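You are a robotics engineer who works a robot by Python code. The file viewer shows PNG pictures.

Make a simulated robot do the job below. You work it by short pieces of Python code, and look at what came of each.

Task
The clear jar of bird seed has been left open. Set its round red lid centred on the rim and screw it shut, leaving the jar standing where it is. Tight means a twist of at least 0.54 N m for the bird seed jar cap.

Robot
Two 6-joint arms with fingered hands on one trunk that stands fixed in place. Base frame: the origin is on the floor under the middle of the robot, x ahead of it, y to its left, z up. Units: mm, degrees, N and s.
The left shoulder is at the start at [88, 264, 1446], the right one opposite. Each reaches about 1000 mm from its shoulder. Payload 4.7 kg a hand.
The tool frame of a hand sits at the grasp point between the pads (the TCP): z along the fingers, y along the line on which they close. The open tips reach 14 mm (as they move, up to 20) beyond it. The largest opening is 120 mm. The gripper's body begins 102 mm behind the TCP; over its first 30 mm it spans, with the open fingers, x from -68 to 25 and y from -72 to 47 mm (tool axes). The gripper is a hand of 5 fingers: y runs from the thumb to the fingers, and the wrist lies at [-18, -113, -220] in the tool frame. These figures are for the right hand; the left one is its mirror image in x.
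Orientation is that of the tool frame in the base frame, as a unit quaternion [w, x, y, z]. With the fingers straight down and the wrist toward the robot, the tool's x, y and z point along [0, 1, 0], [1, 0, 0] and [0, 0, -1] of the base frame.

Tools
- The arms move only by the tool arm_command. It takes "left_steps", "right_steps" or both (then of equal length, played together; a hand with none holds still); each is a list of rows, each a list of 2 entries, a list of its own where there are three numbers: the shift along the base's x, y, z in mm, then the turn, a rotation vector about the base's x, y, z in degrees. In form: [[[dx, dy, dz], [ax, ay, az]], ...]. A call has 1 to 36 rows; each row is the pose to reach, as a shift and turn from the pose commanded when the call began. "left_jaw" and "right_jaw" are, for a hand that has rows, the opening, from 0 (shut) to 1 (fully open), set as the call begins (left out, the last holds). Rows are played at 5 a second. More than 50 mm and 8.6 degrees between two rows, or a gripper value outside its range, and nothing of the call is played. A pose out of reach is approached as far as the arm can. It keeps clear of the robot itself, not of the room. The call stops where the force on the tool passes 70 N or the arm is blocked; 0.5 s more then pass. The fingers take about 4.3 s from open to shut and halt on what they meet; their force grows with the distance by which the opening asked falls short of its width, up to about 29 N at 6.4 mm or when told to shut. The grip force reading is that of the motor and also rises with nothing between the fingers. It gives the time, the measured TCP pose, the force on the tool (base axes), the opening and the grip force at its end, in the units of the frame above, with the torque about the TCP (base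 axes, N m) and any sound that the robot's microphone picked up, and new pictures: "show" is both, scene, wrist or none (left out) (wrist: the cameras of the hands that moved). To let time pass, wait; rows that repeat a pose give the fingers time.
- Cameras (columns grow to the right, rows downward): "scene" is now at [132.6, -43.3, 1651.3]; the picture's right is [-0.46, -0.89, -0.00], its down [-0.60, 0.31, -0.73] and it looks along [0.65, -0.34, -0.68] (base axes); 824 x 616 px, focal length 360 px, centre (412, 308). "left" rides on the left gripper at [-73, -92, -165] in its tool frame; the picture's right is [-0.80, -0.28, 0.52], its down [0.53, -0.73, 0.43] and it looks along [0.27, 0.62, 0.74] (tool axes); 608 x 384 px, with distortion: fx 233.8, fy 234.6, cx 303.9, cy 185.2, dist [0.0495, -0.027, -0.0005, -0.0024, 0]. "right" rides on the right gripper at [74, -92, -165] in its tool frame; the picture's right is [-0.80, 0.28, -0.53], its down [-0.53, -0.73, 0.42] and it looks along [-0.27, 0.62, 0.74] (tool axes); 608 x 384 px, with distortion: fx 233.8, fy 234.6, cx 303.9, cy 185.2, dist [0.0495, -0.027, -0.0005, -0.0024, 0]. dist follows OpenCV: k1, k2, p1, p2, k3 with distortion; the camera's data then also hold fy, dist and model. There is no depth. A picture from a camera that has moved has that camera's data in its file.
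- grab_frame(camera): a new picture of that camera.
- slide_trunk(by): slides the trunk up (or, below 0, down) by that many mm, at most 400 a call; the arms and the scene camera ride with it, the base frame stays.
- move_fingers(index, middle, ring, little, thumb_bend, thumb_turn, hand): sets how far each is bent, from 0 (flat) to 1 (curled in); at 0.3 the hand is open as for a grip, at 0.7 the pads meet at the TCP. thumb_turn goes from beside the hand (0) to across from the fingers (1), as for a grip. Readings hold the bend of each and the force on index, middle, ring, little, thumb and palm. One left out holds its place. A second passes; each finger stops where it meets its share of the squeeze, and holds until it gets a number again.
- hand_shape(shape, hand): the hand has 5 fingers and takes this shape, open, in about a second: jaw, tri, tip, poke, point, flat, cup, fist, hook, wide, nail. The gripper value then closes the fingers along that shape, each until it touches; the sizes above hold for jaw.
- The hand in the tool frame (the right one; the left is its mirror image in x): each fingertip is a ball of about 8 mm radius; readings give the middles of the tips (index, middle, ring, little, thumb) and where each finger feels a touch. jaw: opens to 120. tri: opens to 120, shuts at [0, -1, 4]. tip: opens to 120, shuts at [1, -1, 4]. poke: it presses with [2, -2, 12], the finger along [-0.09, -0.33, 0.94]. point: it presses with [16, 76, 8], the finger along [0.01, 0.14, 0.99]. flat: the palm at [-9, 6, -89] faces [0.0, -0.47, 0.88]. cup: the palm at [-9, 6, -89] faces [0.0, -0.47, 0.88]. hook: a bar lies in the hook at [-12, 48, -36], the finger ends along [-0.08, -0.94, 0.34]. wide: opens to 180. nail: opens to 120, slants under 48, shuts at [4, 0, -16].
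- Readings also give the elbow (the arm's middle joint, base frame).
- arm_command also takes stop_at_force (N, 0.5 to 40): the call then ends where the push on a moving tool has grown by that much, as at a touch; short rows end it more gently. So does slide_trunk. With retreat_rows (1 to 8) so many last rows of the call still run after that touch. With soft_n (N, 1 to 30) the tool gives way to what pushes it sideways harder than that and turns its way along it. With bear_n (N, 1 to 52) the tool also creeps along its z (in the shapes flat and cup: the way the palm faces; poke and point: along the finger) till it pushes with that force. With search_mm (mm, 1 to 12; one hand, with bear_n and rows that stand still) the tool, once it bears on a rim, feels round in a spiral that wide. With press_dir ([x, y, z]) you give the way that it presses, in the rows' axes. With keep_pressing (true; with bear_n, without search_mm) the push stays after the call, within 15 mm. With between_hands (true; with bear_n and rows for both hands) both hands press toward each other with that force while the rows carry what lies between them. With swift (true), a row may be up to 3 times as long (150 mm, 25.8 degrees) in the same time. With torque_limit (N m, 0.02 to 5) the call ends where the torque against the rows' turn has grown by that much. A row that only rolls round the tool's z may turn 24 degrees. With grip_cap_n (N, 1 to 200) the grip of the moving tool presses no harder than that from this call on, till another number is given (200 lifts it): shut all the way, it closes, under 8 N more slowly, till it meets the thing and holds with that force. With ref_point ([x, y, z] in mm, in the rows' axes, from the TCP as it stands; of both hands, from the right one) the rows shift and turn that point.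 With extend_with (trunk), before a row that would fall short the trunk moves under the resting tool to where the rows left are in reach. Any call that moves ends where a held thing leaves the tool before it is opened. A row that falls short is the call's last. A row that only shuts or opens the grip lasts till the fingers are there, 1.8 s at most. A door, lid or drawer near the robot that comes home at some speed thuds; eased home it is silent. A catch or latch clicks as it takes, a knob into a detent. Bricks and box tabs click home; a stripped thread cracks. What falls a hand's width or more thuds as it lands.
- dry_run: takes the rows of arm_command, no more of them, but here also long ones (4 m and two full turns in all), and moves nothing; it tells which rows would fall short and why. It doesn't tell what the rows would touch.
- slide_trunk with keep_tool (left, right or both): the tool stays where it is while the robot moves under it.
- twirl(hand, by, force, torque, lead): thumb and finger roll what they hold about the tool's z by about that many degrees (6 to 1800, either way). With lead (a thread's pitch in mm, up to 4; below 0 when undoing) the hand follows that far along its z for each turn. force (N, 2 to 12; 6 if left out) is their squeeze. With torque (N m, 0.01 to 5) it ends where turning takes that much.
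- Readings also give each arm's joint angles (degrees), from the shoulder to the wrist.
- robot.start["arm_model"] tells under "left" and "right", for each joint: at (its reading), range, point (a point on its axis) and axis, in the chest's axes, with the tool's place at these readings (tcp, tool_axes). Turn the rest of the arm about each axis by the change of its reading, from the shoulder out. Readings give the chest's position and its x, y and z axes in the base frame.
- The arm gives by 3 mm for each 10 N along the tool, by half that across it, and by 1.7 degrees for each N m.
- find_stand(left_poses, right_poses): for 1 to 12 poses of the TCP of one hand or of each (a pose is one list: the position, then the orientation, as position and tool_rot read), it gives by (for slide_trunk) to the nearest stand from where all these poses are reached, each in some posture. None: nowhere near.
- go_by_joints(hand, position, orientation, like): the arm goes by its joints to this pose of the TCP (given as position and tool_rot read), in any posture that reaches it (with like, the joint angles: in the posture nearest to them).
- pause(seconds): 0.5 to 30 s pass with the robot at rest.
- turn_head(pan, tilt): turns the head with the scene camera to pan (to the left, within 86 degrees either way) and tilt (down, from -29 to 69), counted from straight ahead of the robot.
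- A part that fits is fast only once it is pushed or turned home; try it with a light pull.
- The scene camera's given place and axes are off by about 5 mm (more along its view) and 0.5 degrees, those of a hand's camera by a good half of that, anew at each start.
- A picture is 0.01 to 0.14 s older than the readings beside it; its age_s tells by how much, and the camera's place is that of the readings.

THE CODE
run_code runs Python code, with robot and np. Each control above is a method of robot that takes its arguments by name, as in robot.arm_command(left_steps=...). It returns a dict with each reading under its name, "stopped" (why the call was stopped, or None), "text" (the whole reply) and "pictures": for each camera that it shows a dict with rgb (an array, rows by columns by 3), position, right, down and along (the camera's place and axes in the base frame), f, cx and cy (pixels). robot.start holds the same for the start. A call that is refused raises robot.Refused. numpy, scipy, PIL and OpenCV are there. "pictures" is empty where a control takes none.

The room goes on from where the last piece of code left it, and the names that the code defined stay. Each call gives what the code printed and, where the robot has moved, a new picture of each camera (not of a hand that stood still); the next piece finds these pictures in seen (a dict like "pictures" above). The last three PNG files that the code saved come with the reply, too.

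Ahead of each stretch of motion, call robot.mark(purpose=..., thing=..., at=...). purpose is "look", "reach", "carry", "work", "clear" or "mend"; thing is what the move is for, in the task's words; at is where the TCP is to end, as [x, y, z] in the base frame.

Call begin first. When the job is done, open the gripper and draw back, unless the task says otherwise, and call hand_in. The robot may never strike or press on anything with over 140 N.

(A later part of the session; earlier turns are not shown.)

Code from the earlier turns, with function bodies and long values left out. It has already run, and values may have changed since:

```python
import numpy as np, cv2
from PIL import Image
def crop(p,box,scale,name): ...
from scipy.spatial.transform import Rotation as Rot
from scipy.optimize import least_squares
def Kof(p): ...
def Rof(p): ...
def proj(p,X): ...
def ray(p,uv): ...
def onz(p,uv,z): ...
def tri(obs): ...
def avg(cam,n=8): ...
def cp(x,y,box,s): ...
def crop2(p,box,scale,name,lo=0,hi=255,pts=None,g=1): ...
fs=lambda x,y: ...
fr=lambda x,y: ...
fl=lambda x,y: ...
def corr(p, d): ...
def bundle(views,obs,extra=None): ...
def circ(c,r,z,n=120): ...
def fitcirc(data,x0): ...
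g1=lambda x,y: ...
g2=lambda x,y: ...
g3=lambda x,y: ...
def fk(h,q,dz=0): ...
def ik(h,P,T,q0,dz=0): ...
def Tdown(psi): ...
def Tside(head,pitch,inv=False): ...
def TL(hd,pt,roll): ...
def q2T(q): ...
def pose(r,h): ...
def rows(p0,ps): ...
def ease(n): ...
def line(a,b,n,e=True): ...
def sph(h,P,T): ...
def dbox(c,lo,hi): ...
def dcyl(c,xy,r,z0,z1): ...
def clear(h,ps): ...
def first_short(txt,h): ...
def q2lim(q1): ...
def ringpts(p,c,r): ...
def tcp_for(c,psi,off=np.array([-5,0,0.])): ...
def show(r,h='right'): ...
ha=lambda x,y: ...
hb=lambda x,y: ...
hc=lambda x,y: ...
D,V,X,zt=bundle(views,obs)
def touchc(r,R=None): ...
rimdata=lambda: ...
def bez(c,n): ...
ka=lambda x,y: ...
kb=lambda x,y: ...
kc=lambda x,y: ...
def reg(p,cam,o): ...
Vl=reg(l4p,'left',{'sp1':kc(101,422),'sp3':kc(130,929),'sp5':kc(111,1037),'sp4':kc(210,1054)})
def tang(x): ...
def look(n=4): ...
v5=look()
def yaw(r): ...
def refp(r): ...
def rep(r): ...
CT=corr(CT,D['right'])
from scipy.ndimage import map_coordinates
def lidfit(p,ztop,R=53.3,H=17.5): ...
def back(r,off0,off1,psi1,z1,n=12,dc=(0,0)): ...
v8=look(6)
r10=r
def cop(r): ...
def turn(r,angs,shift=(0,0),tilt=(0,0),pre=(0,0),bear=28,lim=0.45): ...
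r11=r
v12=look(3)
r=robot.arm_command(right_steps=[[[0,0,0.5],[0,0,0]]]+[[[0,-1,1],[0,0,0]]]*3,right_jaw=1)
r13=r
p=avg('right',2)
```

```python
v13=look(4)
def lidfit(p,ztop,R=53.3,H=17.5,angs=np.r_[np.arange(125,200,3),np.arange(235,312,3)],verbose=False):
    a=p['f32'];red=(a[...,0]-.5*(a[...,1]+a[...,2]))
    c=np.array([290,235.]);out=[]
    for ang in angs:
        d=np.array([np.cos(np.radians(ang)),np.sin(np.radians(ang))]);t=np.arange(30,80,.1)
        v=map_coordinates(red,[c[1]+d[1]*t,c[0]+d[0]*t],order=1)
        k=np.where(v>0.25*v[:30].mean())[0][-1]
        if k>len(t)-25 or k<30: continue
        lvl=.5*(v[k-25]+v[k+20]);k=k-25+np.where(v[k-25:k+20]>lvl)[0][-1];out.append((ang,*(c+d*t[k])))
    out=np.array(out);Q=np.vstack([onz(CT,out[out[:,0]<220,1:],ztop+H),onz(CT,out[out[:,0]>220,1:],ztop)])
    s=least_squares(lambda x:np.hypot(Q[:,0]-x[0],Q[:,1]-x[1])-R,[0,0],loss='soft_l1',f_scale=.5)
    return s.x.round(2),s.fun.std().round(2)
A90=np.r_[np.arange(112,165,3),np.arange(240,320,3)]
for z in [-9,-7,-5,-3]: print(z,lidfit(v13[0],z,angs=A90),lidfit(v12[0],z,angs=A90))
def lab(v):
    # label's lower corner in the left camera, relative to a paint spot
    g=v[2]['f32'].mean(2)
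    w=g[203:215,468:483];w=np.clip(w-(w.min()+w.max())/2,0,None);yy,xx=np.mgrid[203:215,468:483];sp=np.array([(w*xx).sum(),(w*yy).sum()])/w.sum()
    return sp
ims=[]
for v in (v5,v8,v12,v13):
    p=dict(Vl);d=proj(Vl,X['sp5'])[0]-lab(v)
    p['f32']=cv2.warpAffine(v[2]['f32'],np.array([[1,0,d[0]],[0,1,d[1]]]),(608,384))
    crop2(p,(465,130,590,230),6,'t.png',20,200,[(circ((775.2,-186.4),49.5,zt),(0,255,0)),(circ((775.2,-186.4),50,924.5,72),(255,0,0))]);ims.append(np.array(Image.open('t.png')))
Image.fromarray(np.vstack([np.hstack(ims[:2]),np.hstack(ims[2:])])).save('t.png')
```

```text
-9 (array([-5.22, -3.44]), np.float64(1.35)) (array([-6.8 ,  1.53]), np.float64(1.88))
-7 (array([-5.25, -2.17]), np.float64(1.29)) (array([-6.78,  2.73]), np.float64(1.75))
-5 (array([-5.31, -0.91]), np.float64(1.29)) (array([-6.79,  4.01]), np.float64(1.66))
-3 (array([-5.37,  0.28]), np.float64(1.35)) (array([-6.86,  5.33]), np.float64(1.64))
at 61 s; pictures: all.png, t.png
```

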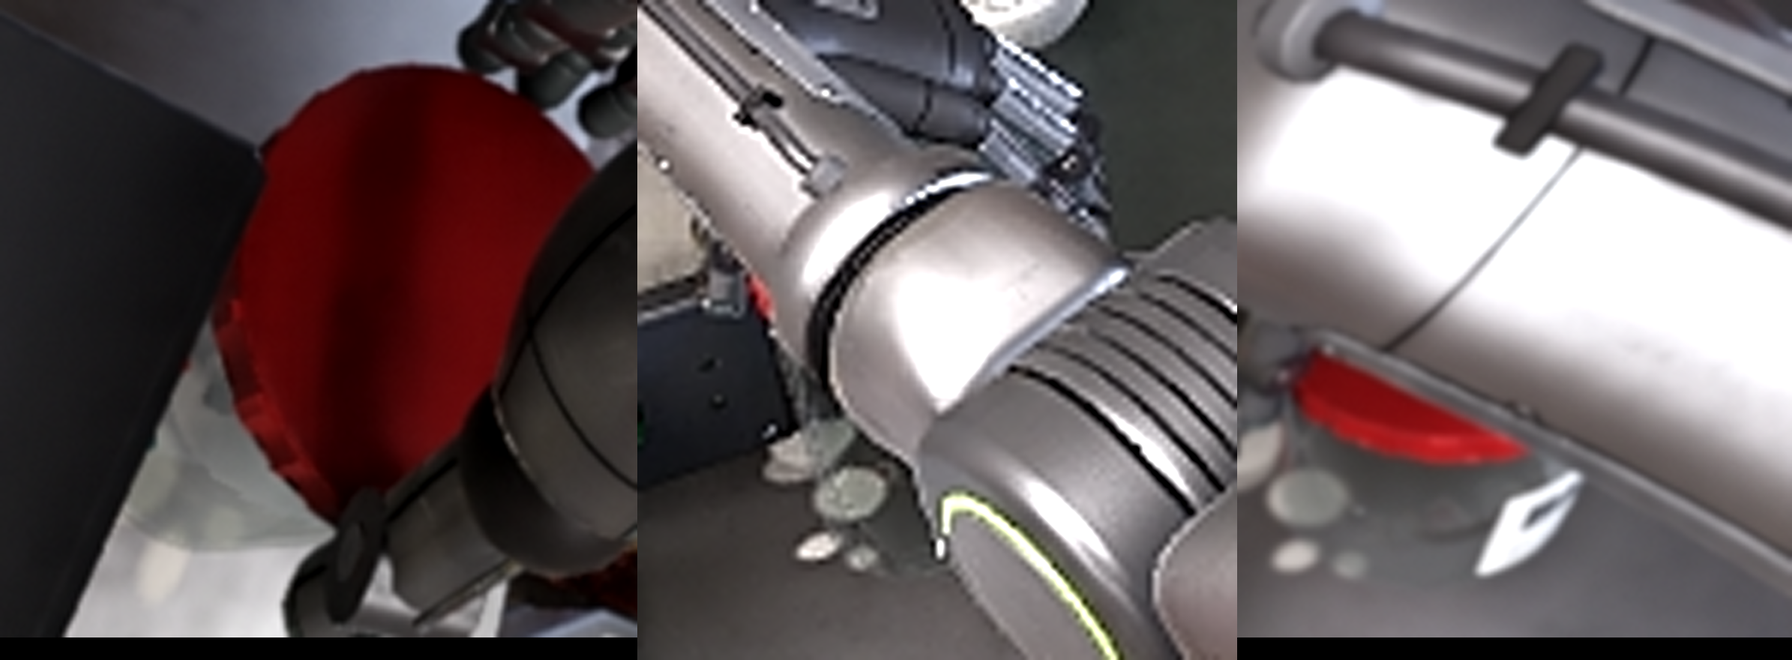

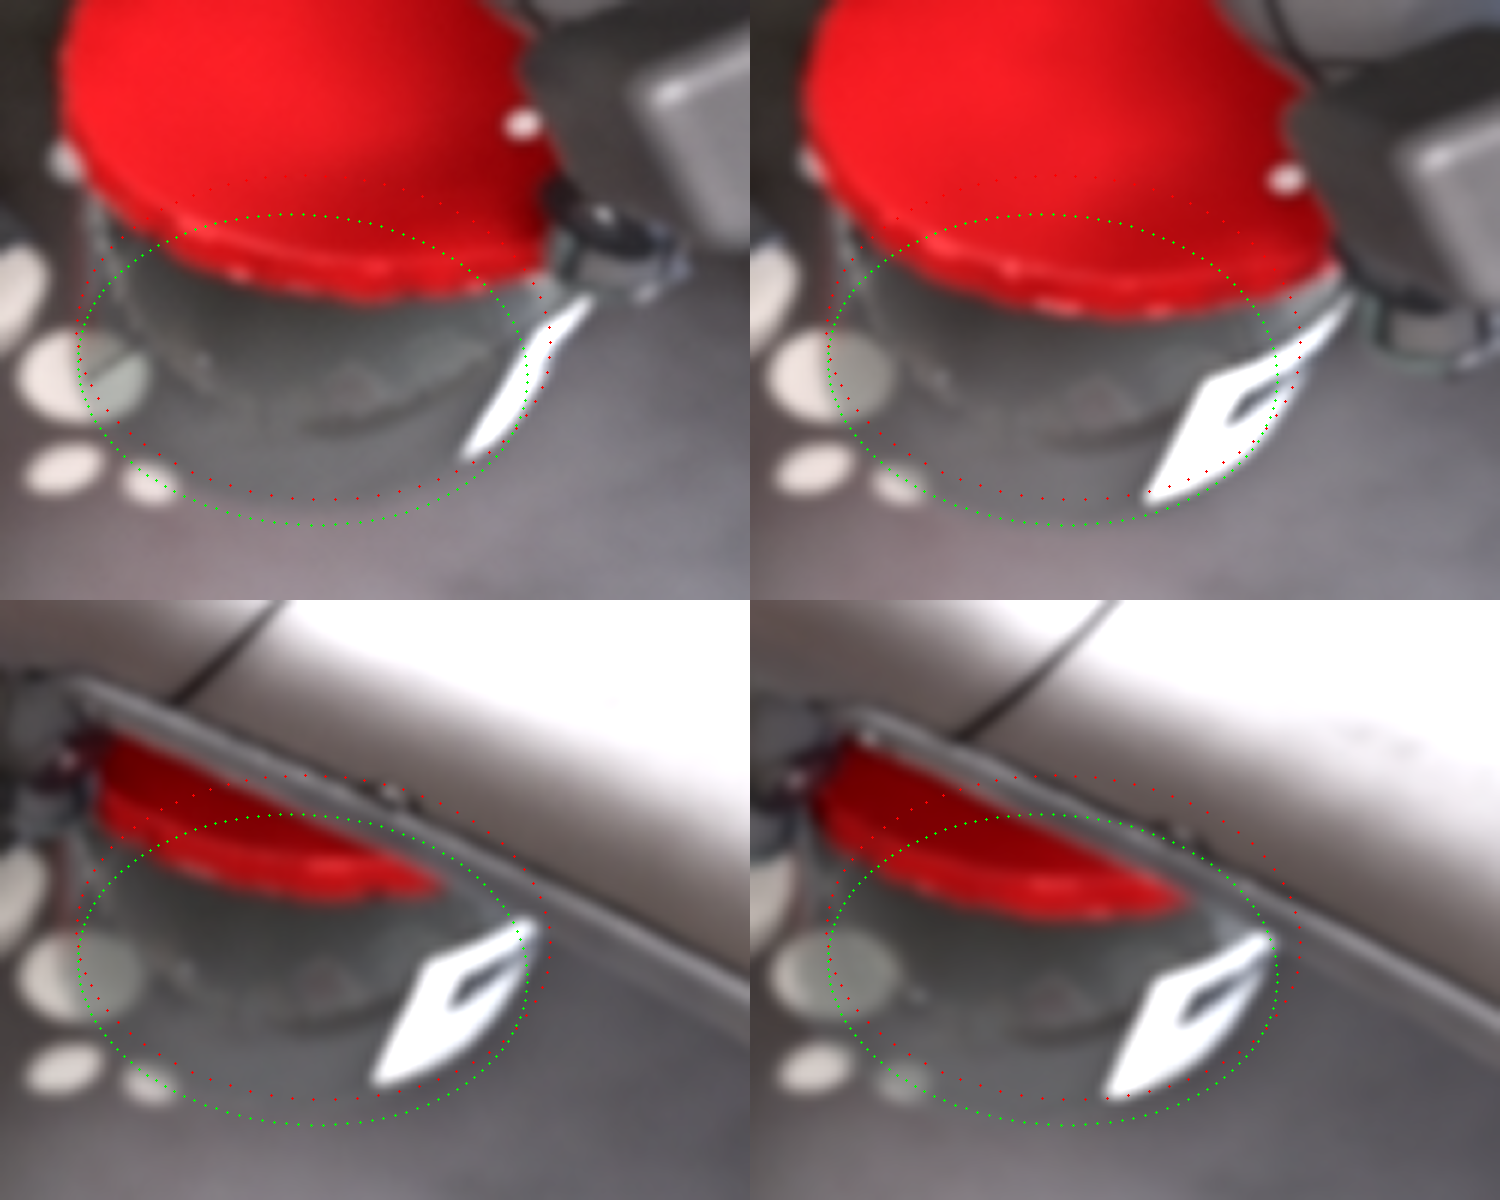

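```python
def back(r,off0,off1,psi1,z1,n=12):
    P,T=pose(r,'right');c=P+T@np.r_[off0,0];psi0=yaw(r);ps=[]
    ts=np.r_[.55,np.arange(1,n-1)+.55,n-.9]/(n-.9)
    for t in ts:
        k=min(1,2*t);o=np.array(off0)*(1-k)+np.array(off1)*k
        ps.append(tcp_for([c[0],c[1],P[2]+(z1-P[2])*k],psi0+(psi1-psi0)*t,np.r_[o,0]))
    print(clear('right',ps)['mixer'],ps[-1][0])
    return robot.arm_command(right_steps=rows((P,T),ps))
r=back(r13,(-3.4,-4.5),(-3.5,0.8),-4,1063.5);rep(r);r14=r
v14=look(3);print(lidfit(v14[0],-1.5))
```

```text
11 [ 780.67 -170.9  1063.5 ]
t 65.7 stopped None
  position [775.7, -171.1, 1064.0]
  tool_rot [0.002, 0.733, 0.681, 0.0]
  ft_force [-0.4, -0.5, 0.4]
  wrist_torque [0.01, 0.0, 0.0]
  width 113.5
  grasp_force 0.0
  finger forces [0.0, 0.1, 0.1, 0.1, 0.0, 0.1]
  fingertips [[7.0, 66.0, 3.8], [-13.2, 68.1, 4.5], [-32.9, 69.0, -0.1], [-50.9, 64.8, -21.2], [0.2, -68.7, 2.0]]
  joint angles [40.4, 1.9, 0.0, 86.2, -4.3, -88.4, 14.5]
  yaw -4.2 centre [ 778.3 -175.1 1064. ] mean None touch None
   
(array([-5.15,  3.03]), np.float64(0.47))
at 69 s; pictures: scene, right, all.png
```

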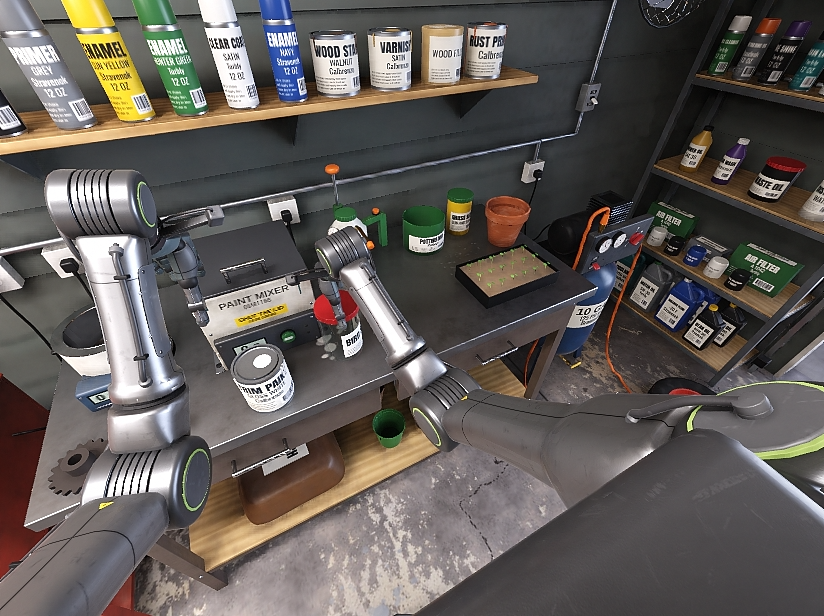

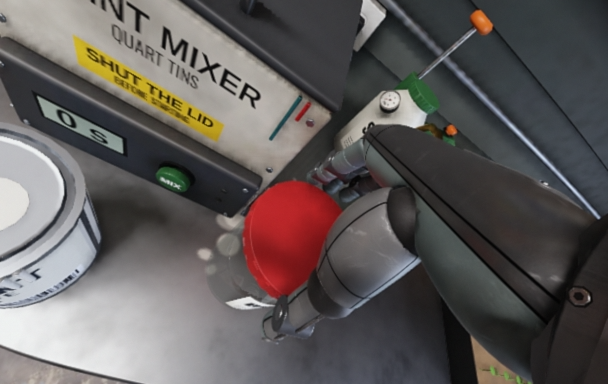

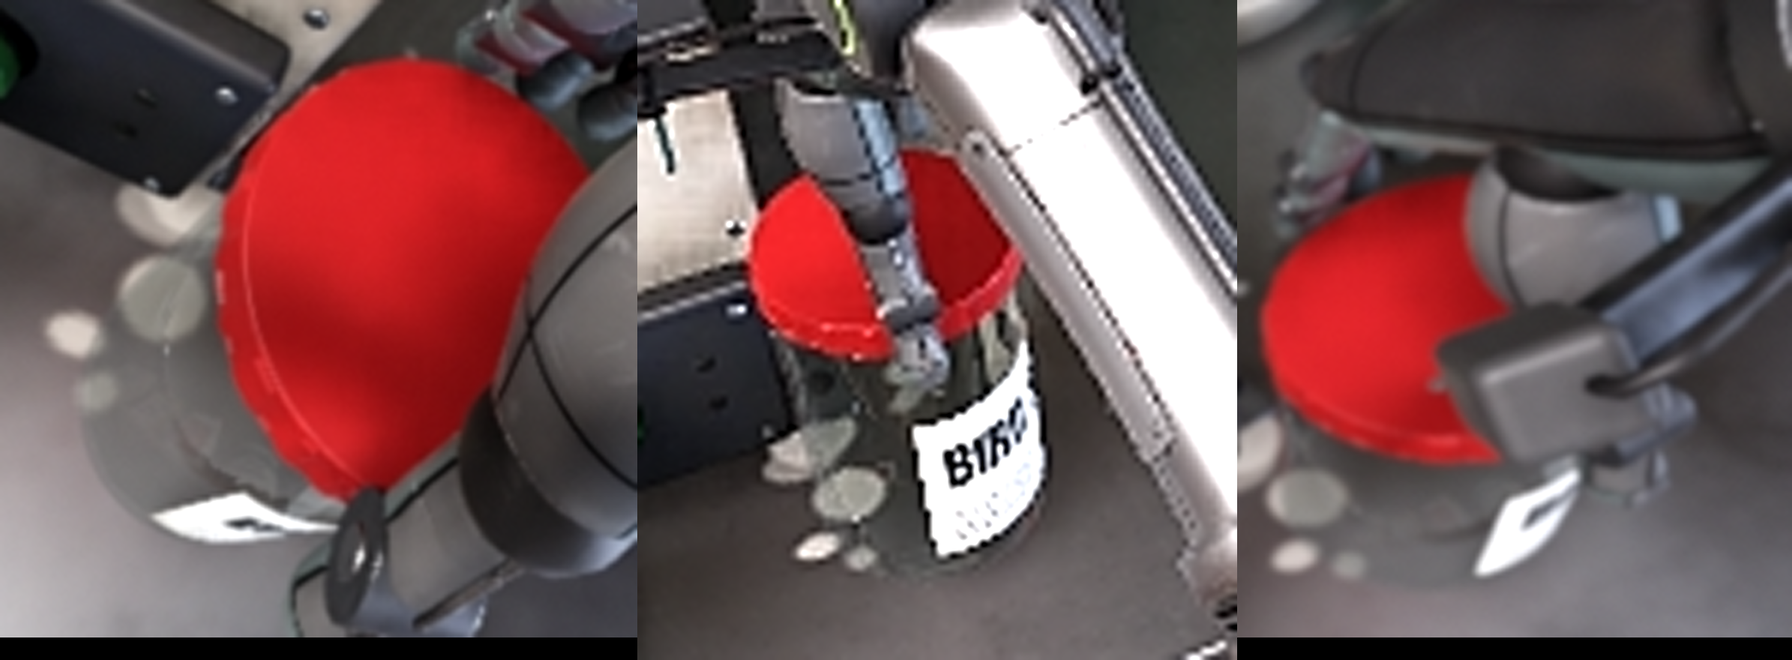

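```python
r=robot.arm_command(right_steps=[[[0,0,0],[0,0,0]]]*6,right_jaw=0.7);rep(r)
robot.mark(purpose='mend',thing='jar of bird seed',at=[773,-181,1064])
r=robot.arm_command(right_steps=[[[-1,-3.5,0],[0,0,1.5]],[[-2,-7.5,0],[0,0,3.5]],[[-3,-10.5,0],[0,0,5]]],ref_point=refp(r));rep(r)
robot.mark(purpose='work',thing='red lid',at=[780,-181,1060])
r=robot.arm_command(right_steps=[[[0,0,0],[0,0,0]]]*2+[[[0,0,0],[0,.4,0]]]+[[[0,0,0],[0,.8,0]]]*2,bear_n=28);rep(r);print(cop(r));r15=r
v15=look(2);print(lidfit(v15[0],-3))
```

```text
t 74.1 stopped None
  position [775.9, -170.8, 1064.1]
  tool_rot [0.001, 0.734, 0.68, -0.001]
  ft_force [0.4, 0.3, 0.5]
  wrist_torque [0.0, 0.06, -0.04]
  width 102.1
  grasp_force 29.0
  finger forces [14.8, 11.1, 0.2, 0.0, 26.4, 0.0]
  fingertips [[7.1, 62.4, 5.3], [-13.4, 64.3, 3.9], [-33.3, 58.2, 1.1], [-51.2, 56.5, -16.3], [-0.1, -55.7, 4.1]]
  joint angles [40.5, 1.8, 0.0, 85.9, -4.4, -88.5, 14.6]
  yaw -4.4 centre [ 778.5 -174.8 1064.1] mean [-0.17, 0.22, 0.28] touch [[7.3, 57.8, 3.8], [-12.6, 58.3, 4.1], None, None, [1.4, -48.7, 2.5]]
   
t 75.2 stopped None
  position [774.4, -180.4, 1064.4]
  tool_rot [0.001, 0.702, 0.712, -0.002]
  ft_force [-0.4, 0.8, 1.2]
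  wrist_torque [0.07, -0.02, 0.01]
  width 102.1
  grasp_force 28.8
  finger forces [15.1, 11.5, 0.0, 0.0, 26.7, 0.0]
  fingertips [[7.7, 62.0, 4.8], [-12.8, 64.1, 4.1], [-33.3, 58.2, 1.1], [-51.2, 56.5, -16.3], [-0.1, -55.7, 4.1]]
  joint angles [40.0, 4.0, 0.0, 86.8, 0.8, -88.2, 10.2]
  yaw 0.8 centre [ 777.4 -184.2 1064.4] mean None touch [[8.2, 57.3, 1.8], [-12.2, 58.3, 4.1], None, None, [-0.6, -49.3, 2.9]]
   
t 76.4 stopped None
  position [775.6, -179.8, 1062.4]
  tool_rot [0.002, 0.701, 0.713, -0.001]
  ft_force [-2.4, 0.9, 27.3]
  wrist_torque [-0.02, -0.07, -0.02]
  width 101.8
  grasp_force 29.0
  finger forces [14.1, 10.1, 0.4, 0.1, 26.4, 0.0]
  fingertips [[6.7, 62.1, 4.8], [-12.8, 64.1, 4.1], [-33.3, 58.2, 1.1], [-51.2, 56.5, -16.3], [-0.8, -55.2, 3.1]]
  joint angles [40.2, 4.0, 0.0, 85.3, 0.8, -87.0, 10.1]
  yaw 1.0 centre [ 778.6 -183.6 1062.4] mean None touch [[7.1, 58.3, 1.7], [-12.8, 57.5, 4.0], [-29.7, 51.0, 1.2], None, [0.7, -48.9, 2.1]]
   
('cop', array([13., -2.]), 'Mz', np.float64(-0.01))
(array([-5.44,  4.76]), np.float64(0.77))
at 76 s; pictures: scene, right, all.png
```

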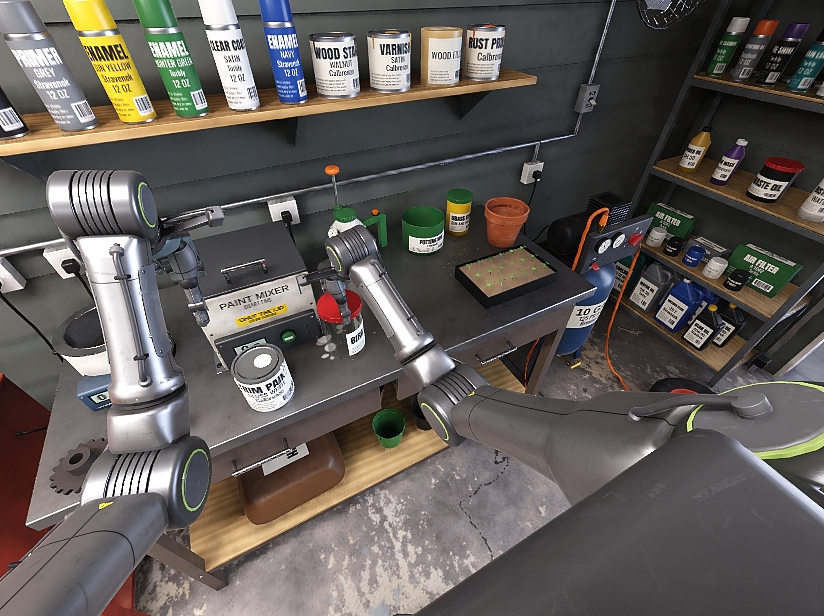

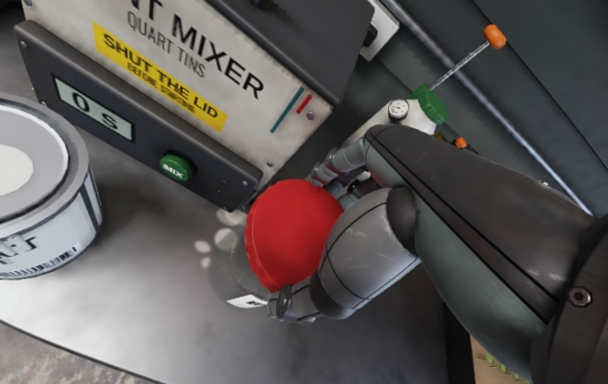

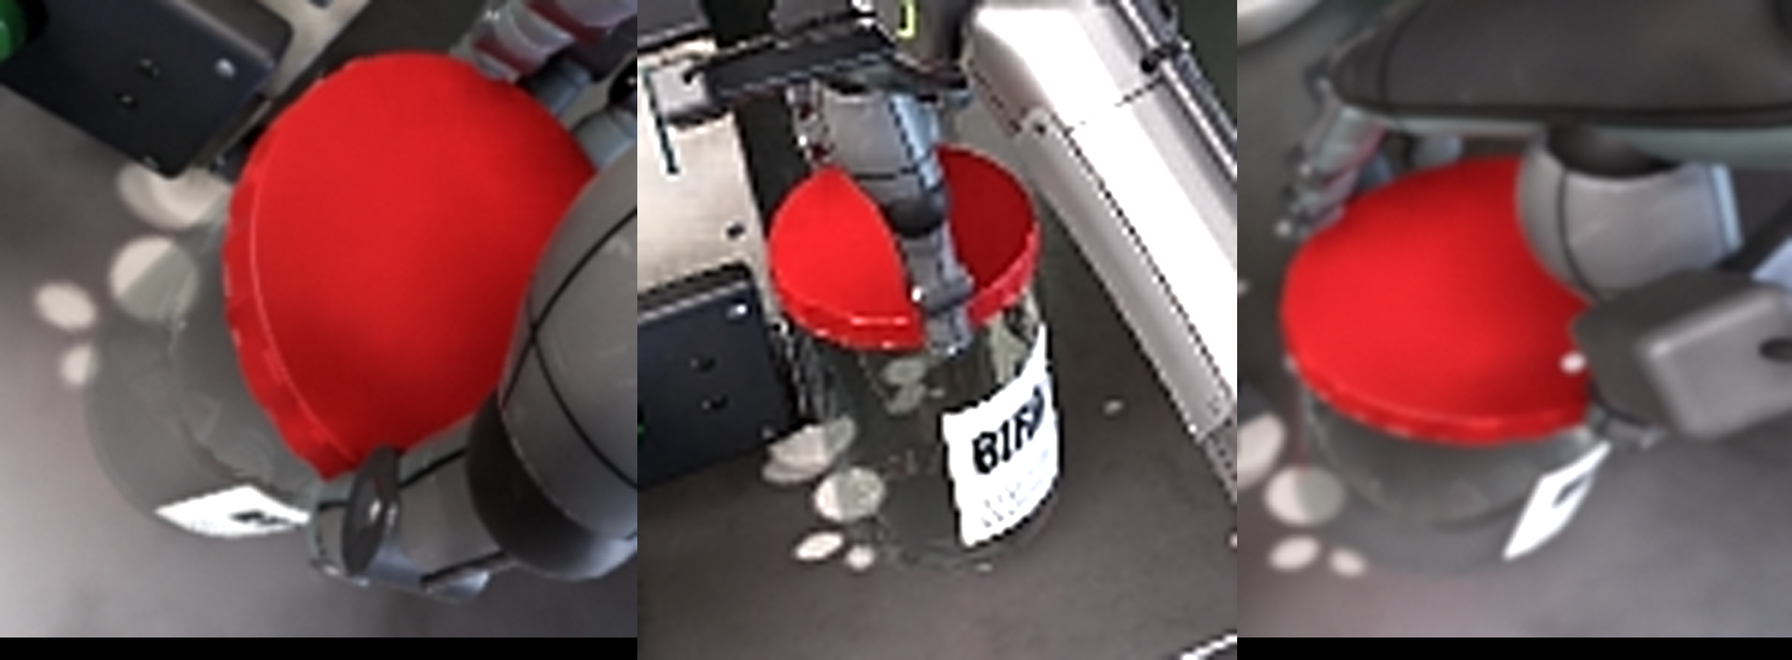

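```python
OFF=np.array([-3.7,3.3,0])
r=turn(r15,[2]+list(range(6,92,5))+[94],shift=(0.3,0),lim=0.35);rep(r);print(cop(r));r16=r
v16=look(2)
```

```text
t 81.1 stopped stopped in row 20 (right hand): the torque grew by the amount asked; the commanded pose is now the measured one
  position [787.5, -180.3, 1063.2]
  tool_rot [0.0, 1.0, -0.001, 0.003]
  ft_force [-2.6, 0.9, 8.0]
  wrist_torque [0.07, 0.07, 0.02]
  width 102.2
  grasp_force 28.5
  finger forces [13.8, 9.2, 2.5, 0.0, 26.6, 0.1]
  fingertips [[6.9, 63.2, 4.9], [-13.9, 64.6, 4.1], [-33.9, 56.9, 1.0], [-52.4, 56.7, -16.6], [-2.2, -55.5, 4.8]]
  joint angles [60.9, -3.2, 0.0, 45.9, -31.1, -111.5, 97.9]
  yaw -90.1 centre [ 783.8 -183.6 1063.2] mean None touch [[6.3, 57.3, 1.7], [-12.5, 57.6, 4.6], [-30.8, 51.3, 2.6], None, [-2.6, -48.1, 2.6]]
   stopped in row 20 (right hand): the torque grew by the amount asked; the commanded pose is now the measured one
('cop', array([38., -5.]), 'Mz', np.float64(0.03))
at 81 s; pictures: scene, right, all.png
```

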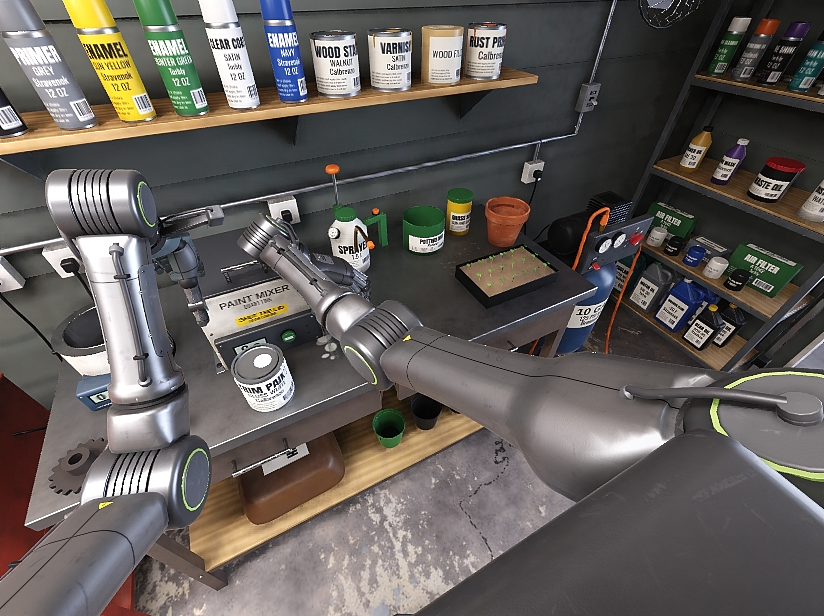

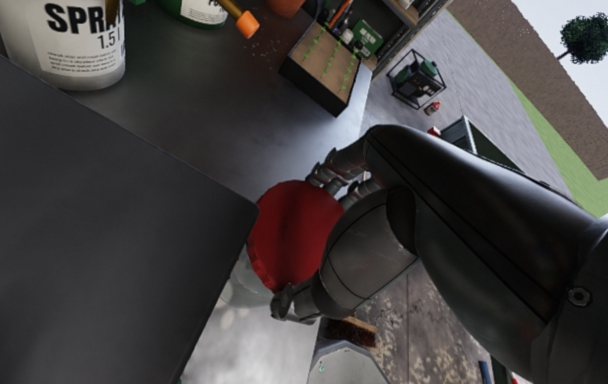

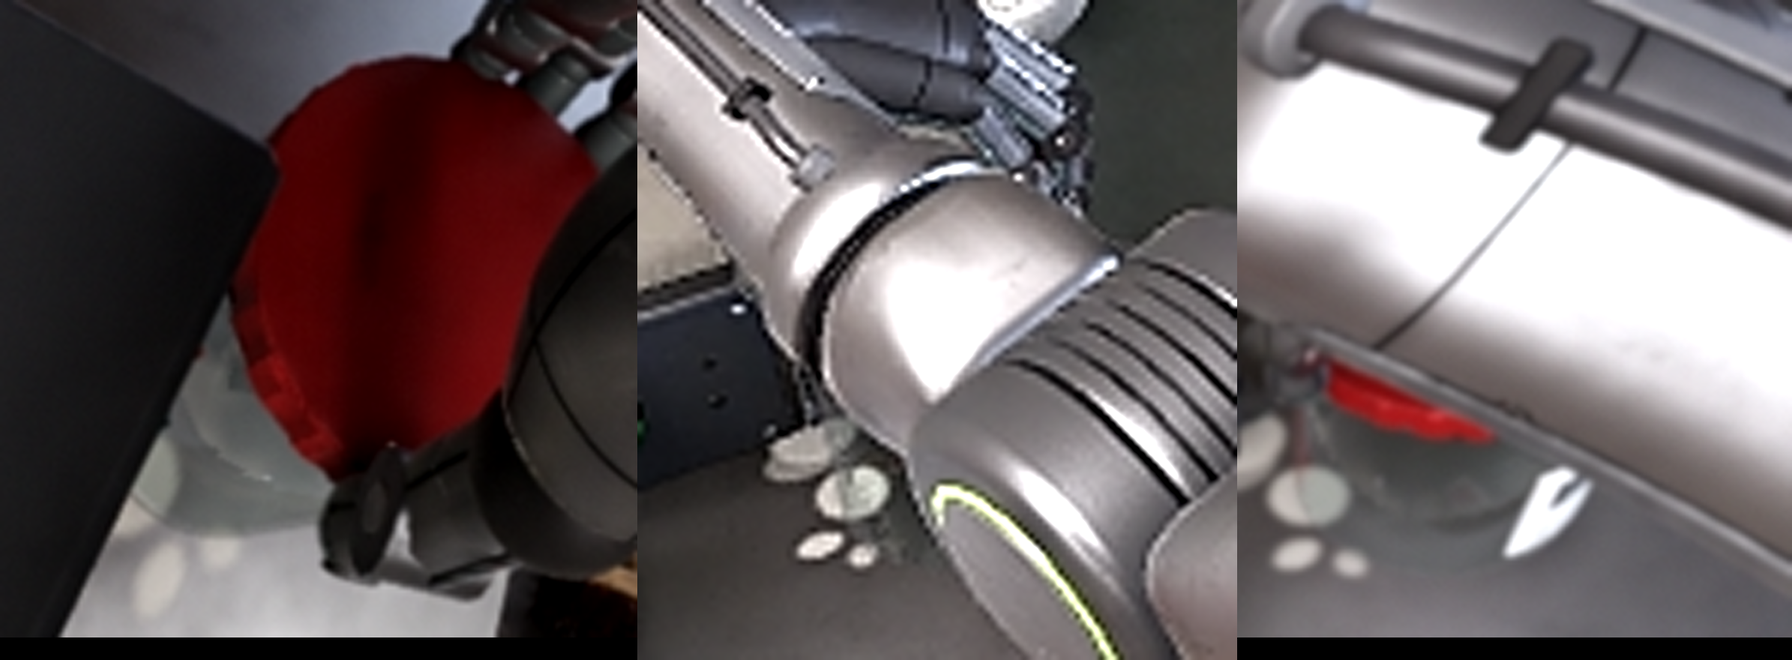

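```python
print([(a,clear('right',[tcp_for([783,-183,1061],a,OFF)])['mixer']) for a in (-95,-100,-105,-110)])
st=[[[-0.7,0,0],[0,0,0]],[[-1.3,0.2,0],[0,0,0]],[[-1.3,0.2,0],[.2,0,0]],[[-1.3,0.2,0],[.4,0,0]],[[-1.3,0.2,0],[.4,0,0]]]+[[[-1.3,0.2,0],[.4,0,-a]] for a in (1.,2.,3.,4.,5.,6.)]
r=robot.arm_command(right_steps=st,ref_point=refp(r16),bear_n=32,torque_limit=1.0);rep(r);print(cop(r));r17=r
def cmp(vs):
    ims=[]
    for v in vs:
        p=dict(Vl);d=proj(Vl,X['sp5'])[0]-lab(v)
        p['f32']=cv2.warpAffine(v[2]['f32'],np.array([[1,0,d[0]],[0,1,d[1]]]),(608,384))
        crop2(p,(465,130,590,230),6,'t.png',20,200,[(circ((775.2,-186.4),49.5,zt),(0,255,0)),(circ((775.2,-186.4),50,924.5,72),(255,0,0))]);ims.append(np.array(Image.open('t.png')))
    Image.fromarray(np.vstack([np.hstack(ims[:2]),np.hstack(ims[2:])])).save('t.png')
v17=look(2);cmp([v5,v15,v16,v17])
```

```text
[(-95, 24), (-100, 18), (-105, 13), (-110, 8)]
t 83.8 stopped None
  position [788.7, -180.3, 1060.3]
  tool_rot [0.0, 0.999, -0.045, 0.008]
  ft_force [-1.4, -0.1, 31.9]
  wrist_torque [-0.32, 0.16, 0.47]
  width 98.8
  grasp_force 29.4
  finger forces [14.4, 10.2, 4.4, 0.1, 29.0, 0.1]
  fingertips [[8.0, 62.3, 5.1], [-13.0, 65.2, 3.7], [-32.9, 58.7, 0.3], [-52.4, 56.7, -16.6], [-6.9, -54.4, 3.3]]
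  joint angles [63.8, -2.6, 0.0, 38.6, -28.4, -110.4, 105.1]
  yaw -95.2 centre [ 784.7 -183.3 1060.2] mean None touch [[7.9, 57.3, 0.1], [-11.5, 58.3, 3.9], [-30.5, 53.0, -0.5], None, [-6.3, -47.6, 2.1]]
   
('cop', array([ 6., -6.]), 'Mz', np.float64(0.47))
at 84 s; pictures: scene, right, all.png, t.png
```

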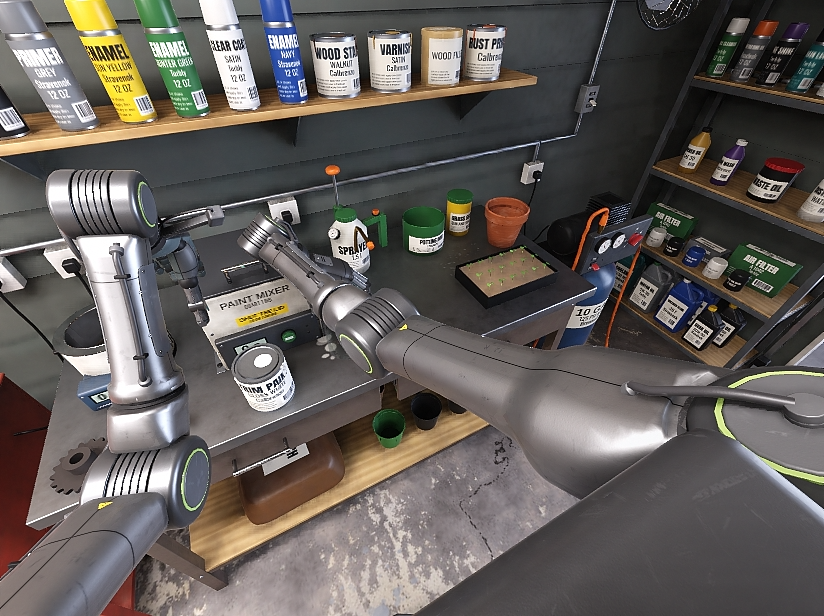

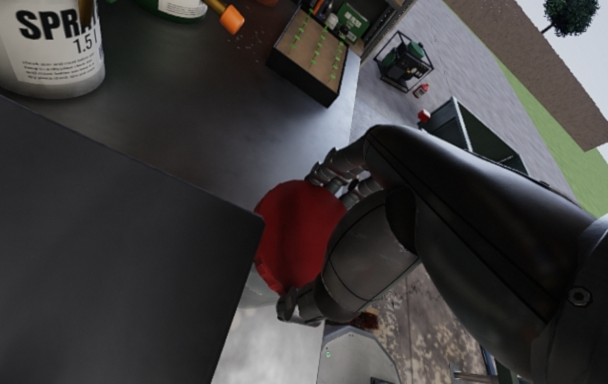

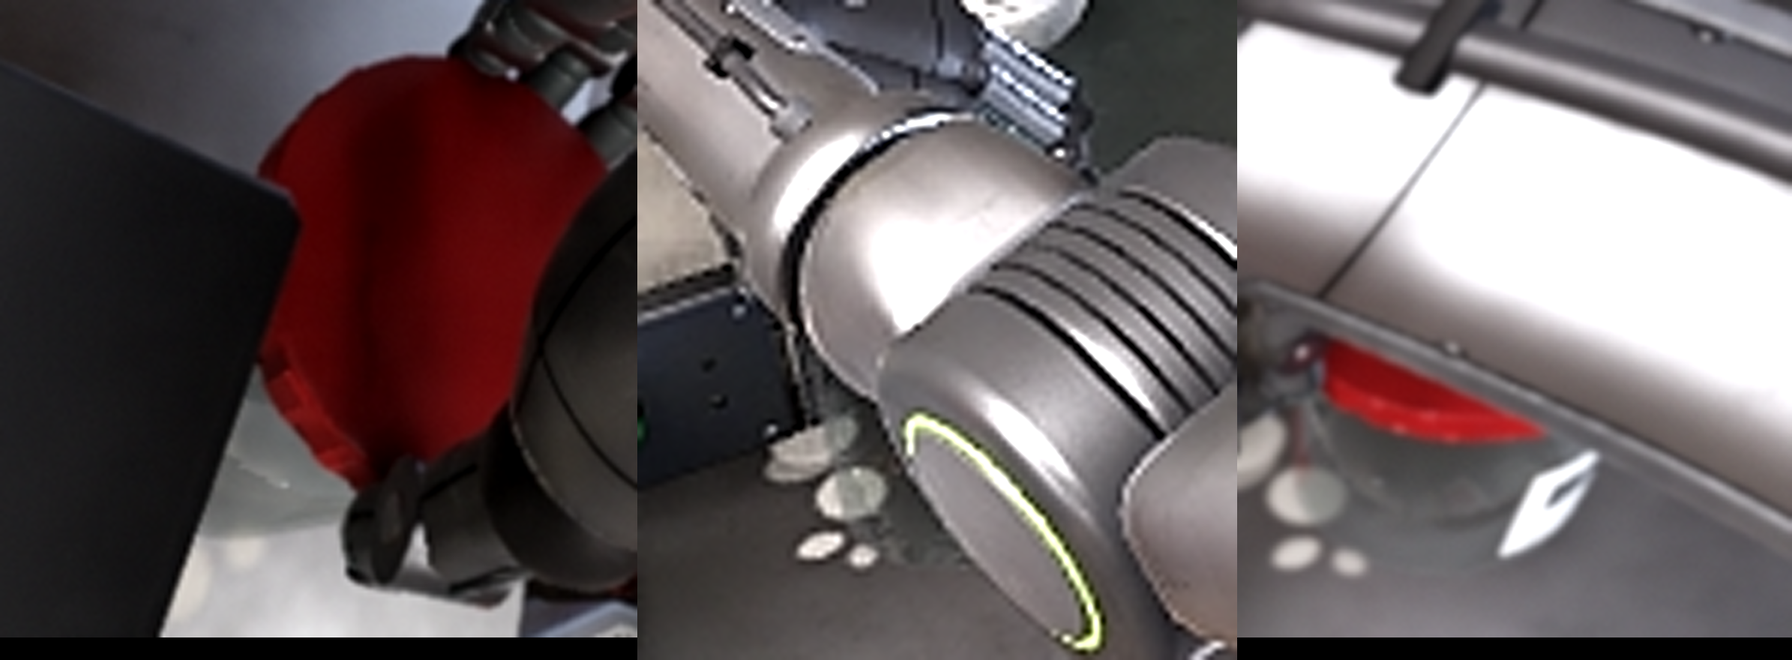

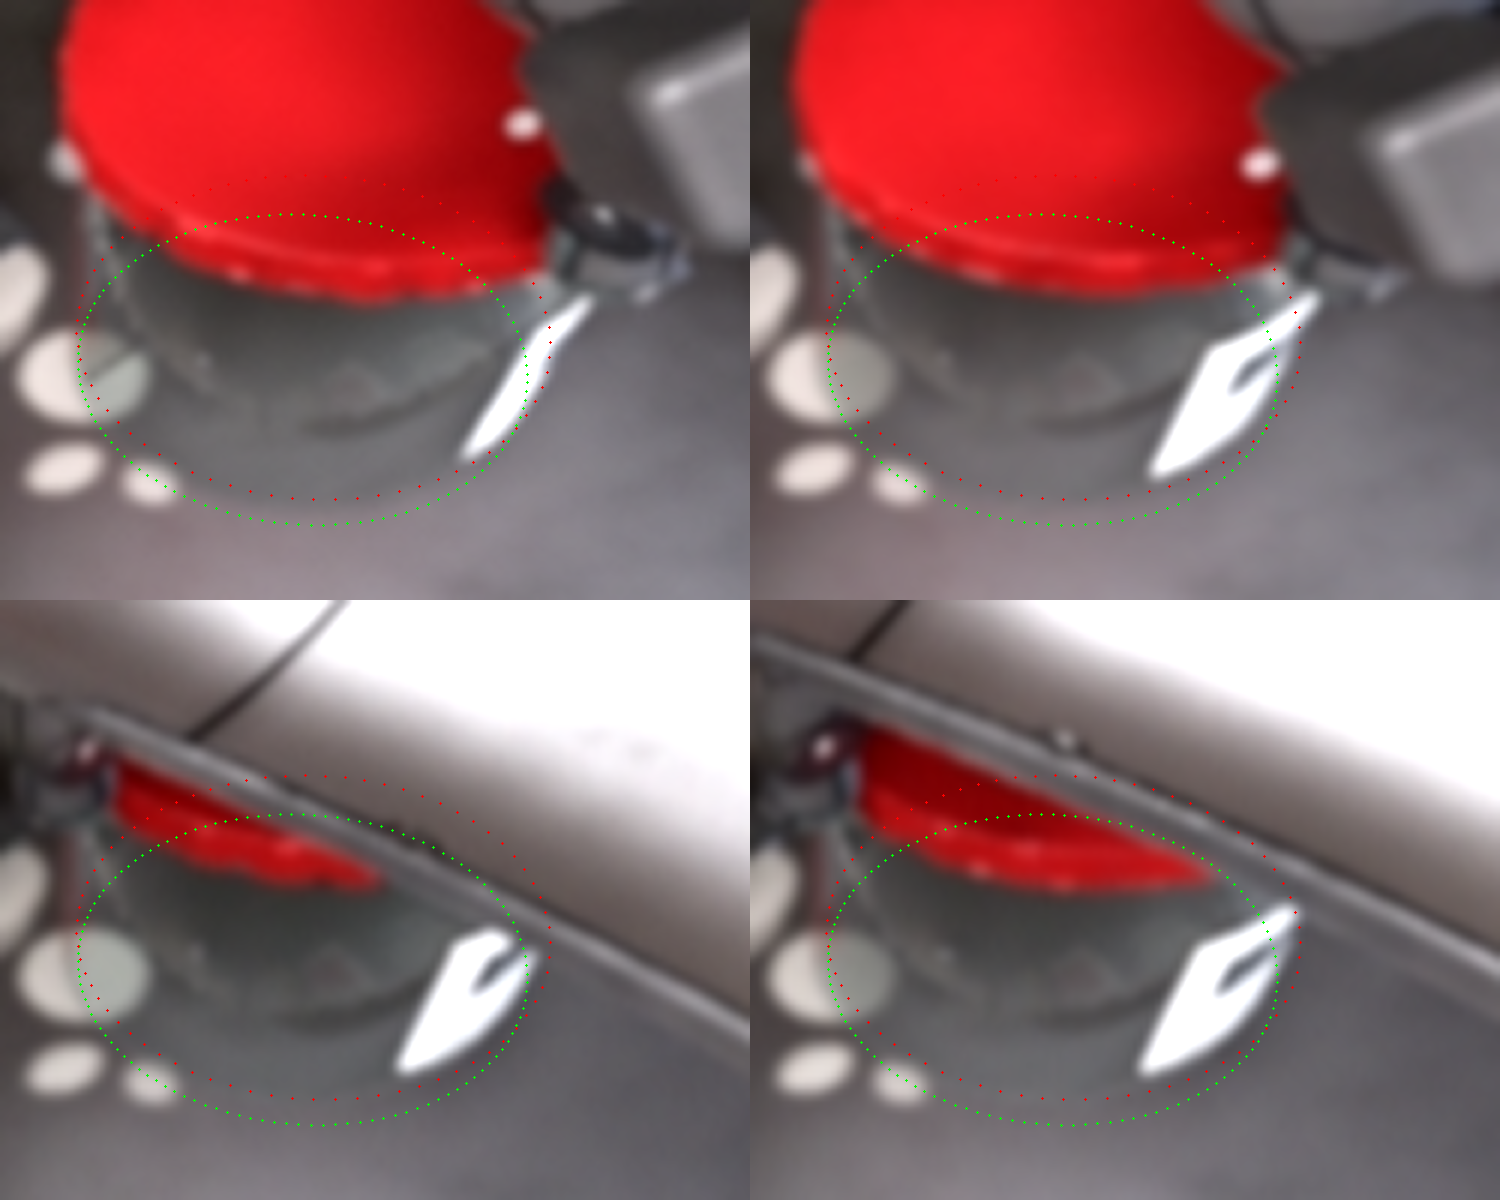

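```python
st=[[[0.1*a,0,0],[0,0,-a]] for a in (0.5,1.5,2.5,3.5,4.5,5.5)]
r=robot.arm_command(right_steps=st,ref_point=refp(r17),bear_n=35,torque_limit=0.5);rep(r);print(cop(r));r18=r
v18=look(2);cmp([v5,v16,v17,v18])
```

```text
t 85.4 stopped None
  position [790.5, -180.0, 1060.1]
  tool_rot [0.002, 0.996, -0.09, 0.01]
  ft_force [-1.8, 1.0, 35.4]
  wrist_torque [-0.28, 0.21, 0.49]
  width 98.8
  grasp_force 28.8
  finger forces [14.5, 10.2, 4.6, 0.1, 29.5, 0.1]
  fingertips [[8.0, 62.3, 5.1], [-13.0, 65.2, 3.7], [-32.9, 58.7, 0.3], [-52.4, 56.7, -16.6], [-9.3, -54.4, 3.1]]
  joint angles [67.8, -2.0, 0.0, 30.0, -25.2, -109.0, 112.4]
  yaw -100.3 centre [ 786.3 -182.6 1060. ] mean None touch [[7.8, 57.1, 0.1], [-10.9, 60.2, 3.4], [-30.8, 54.9, -0.1], None, [-7.5, -47.6, 1.0]]
   
('cop', array([ 6., -9.]), 'Mz', np.float64(0.5))
at 85 s; pictures: scene, right, all.png, t.png
```

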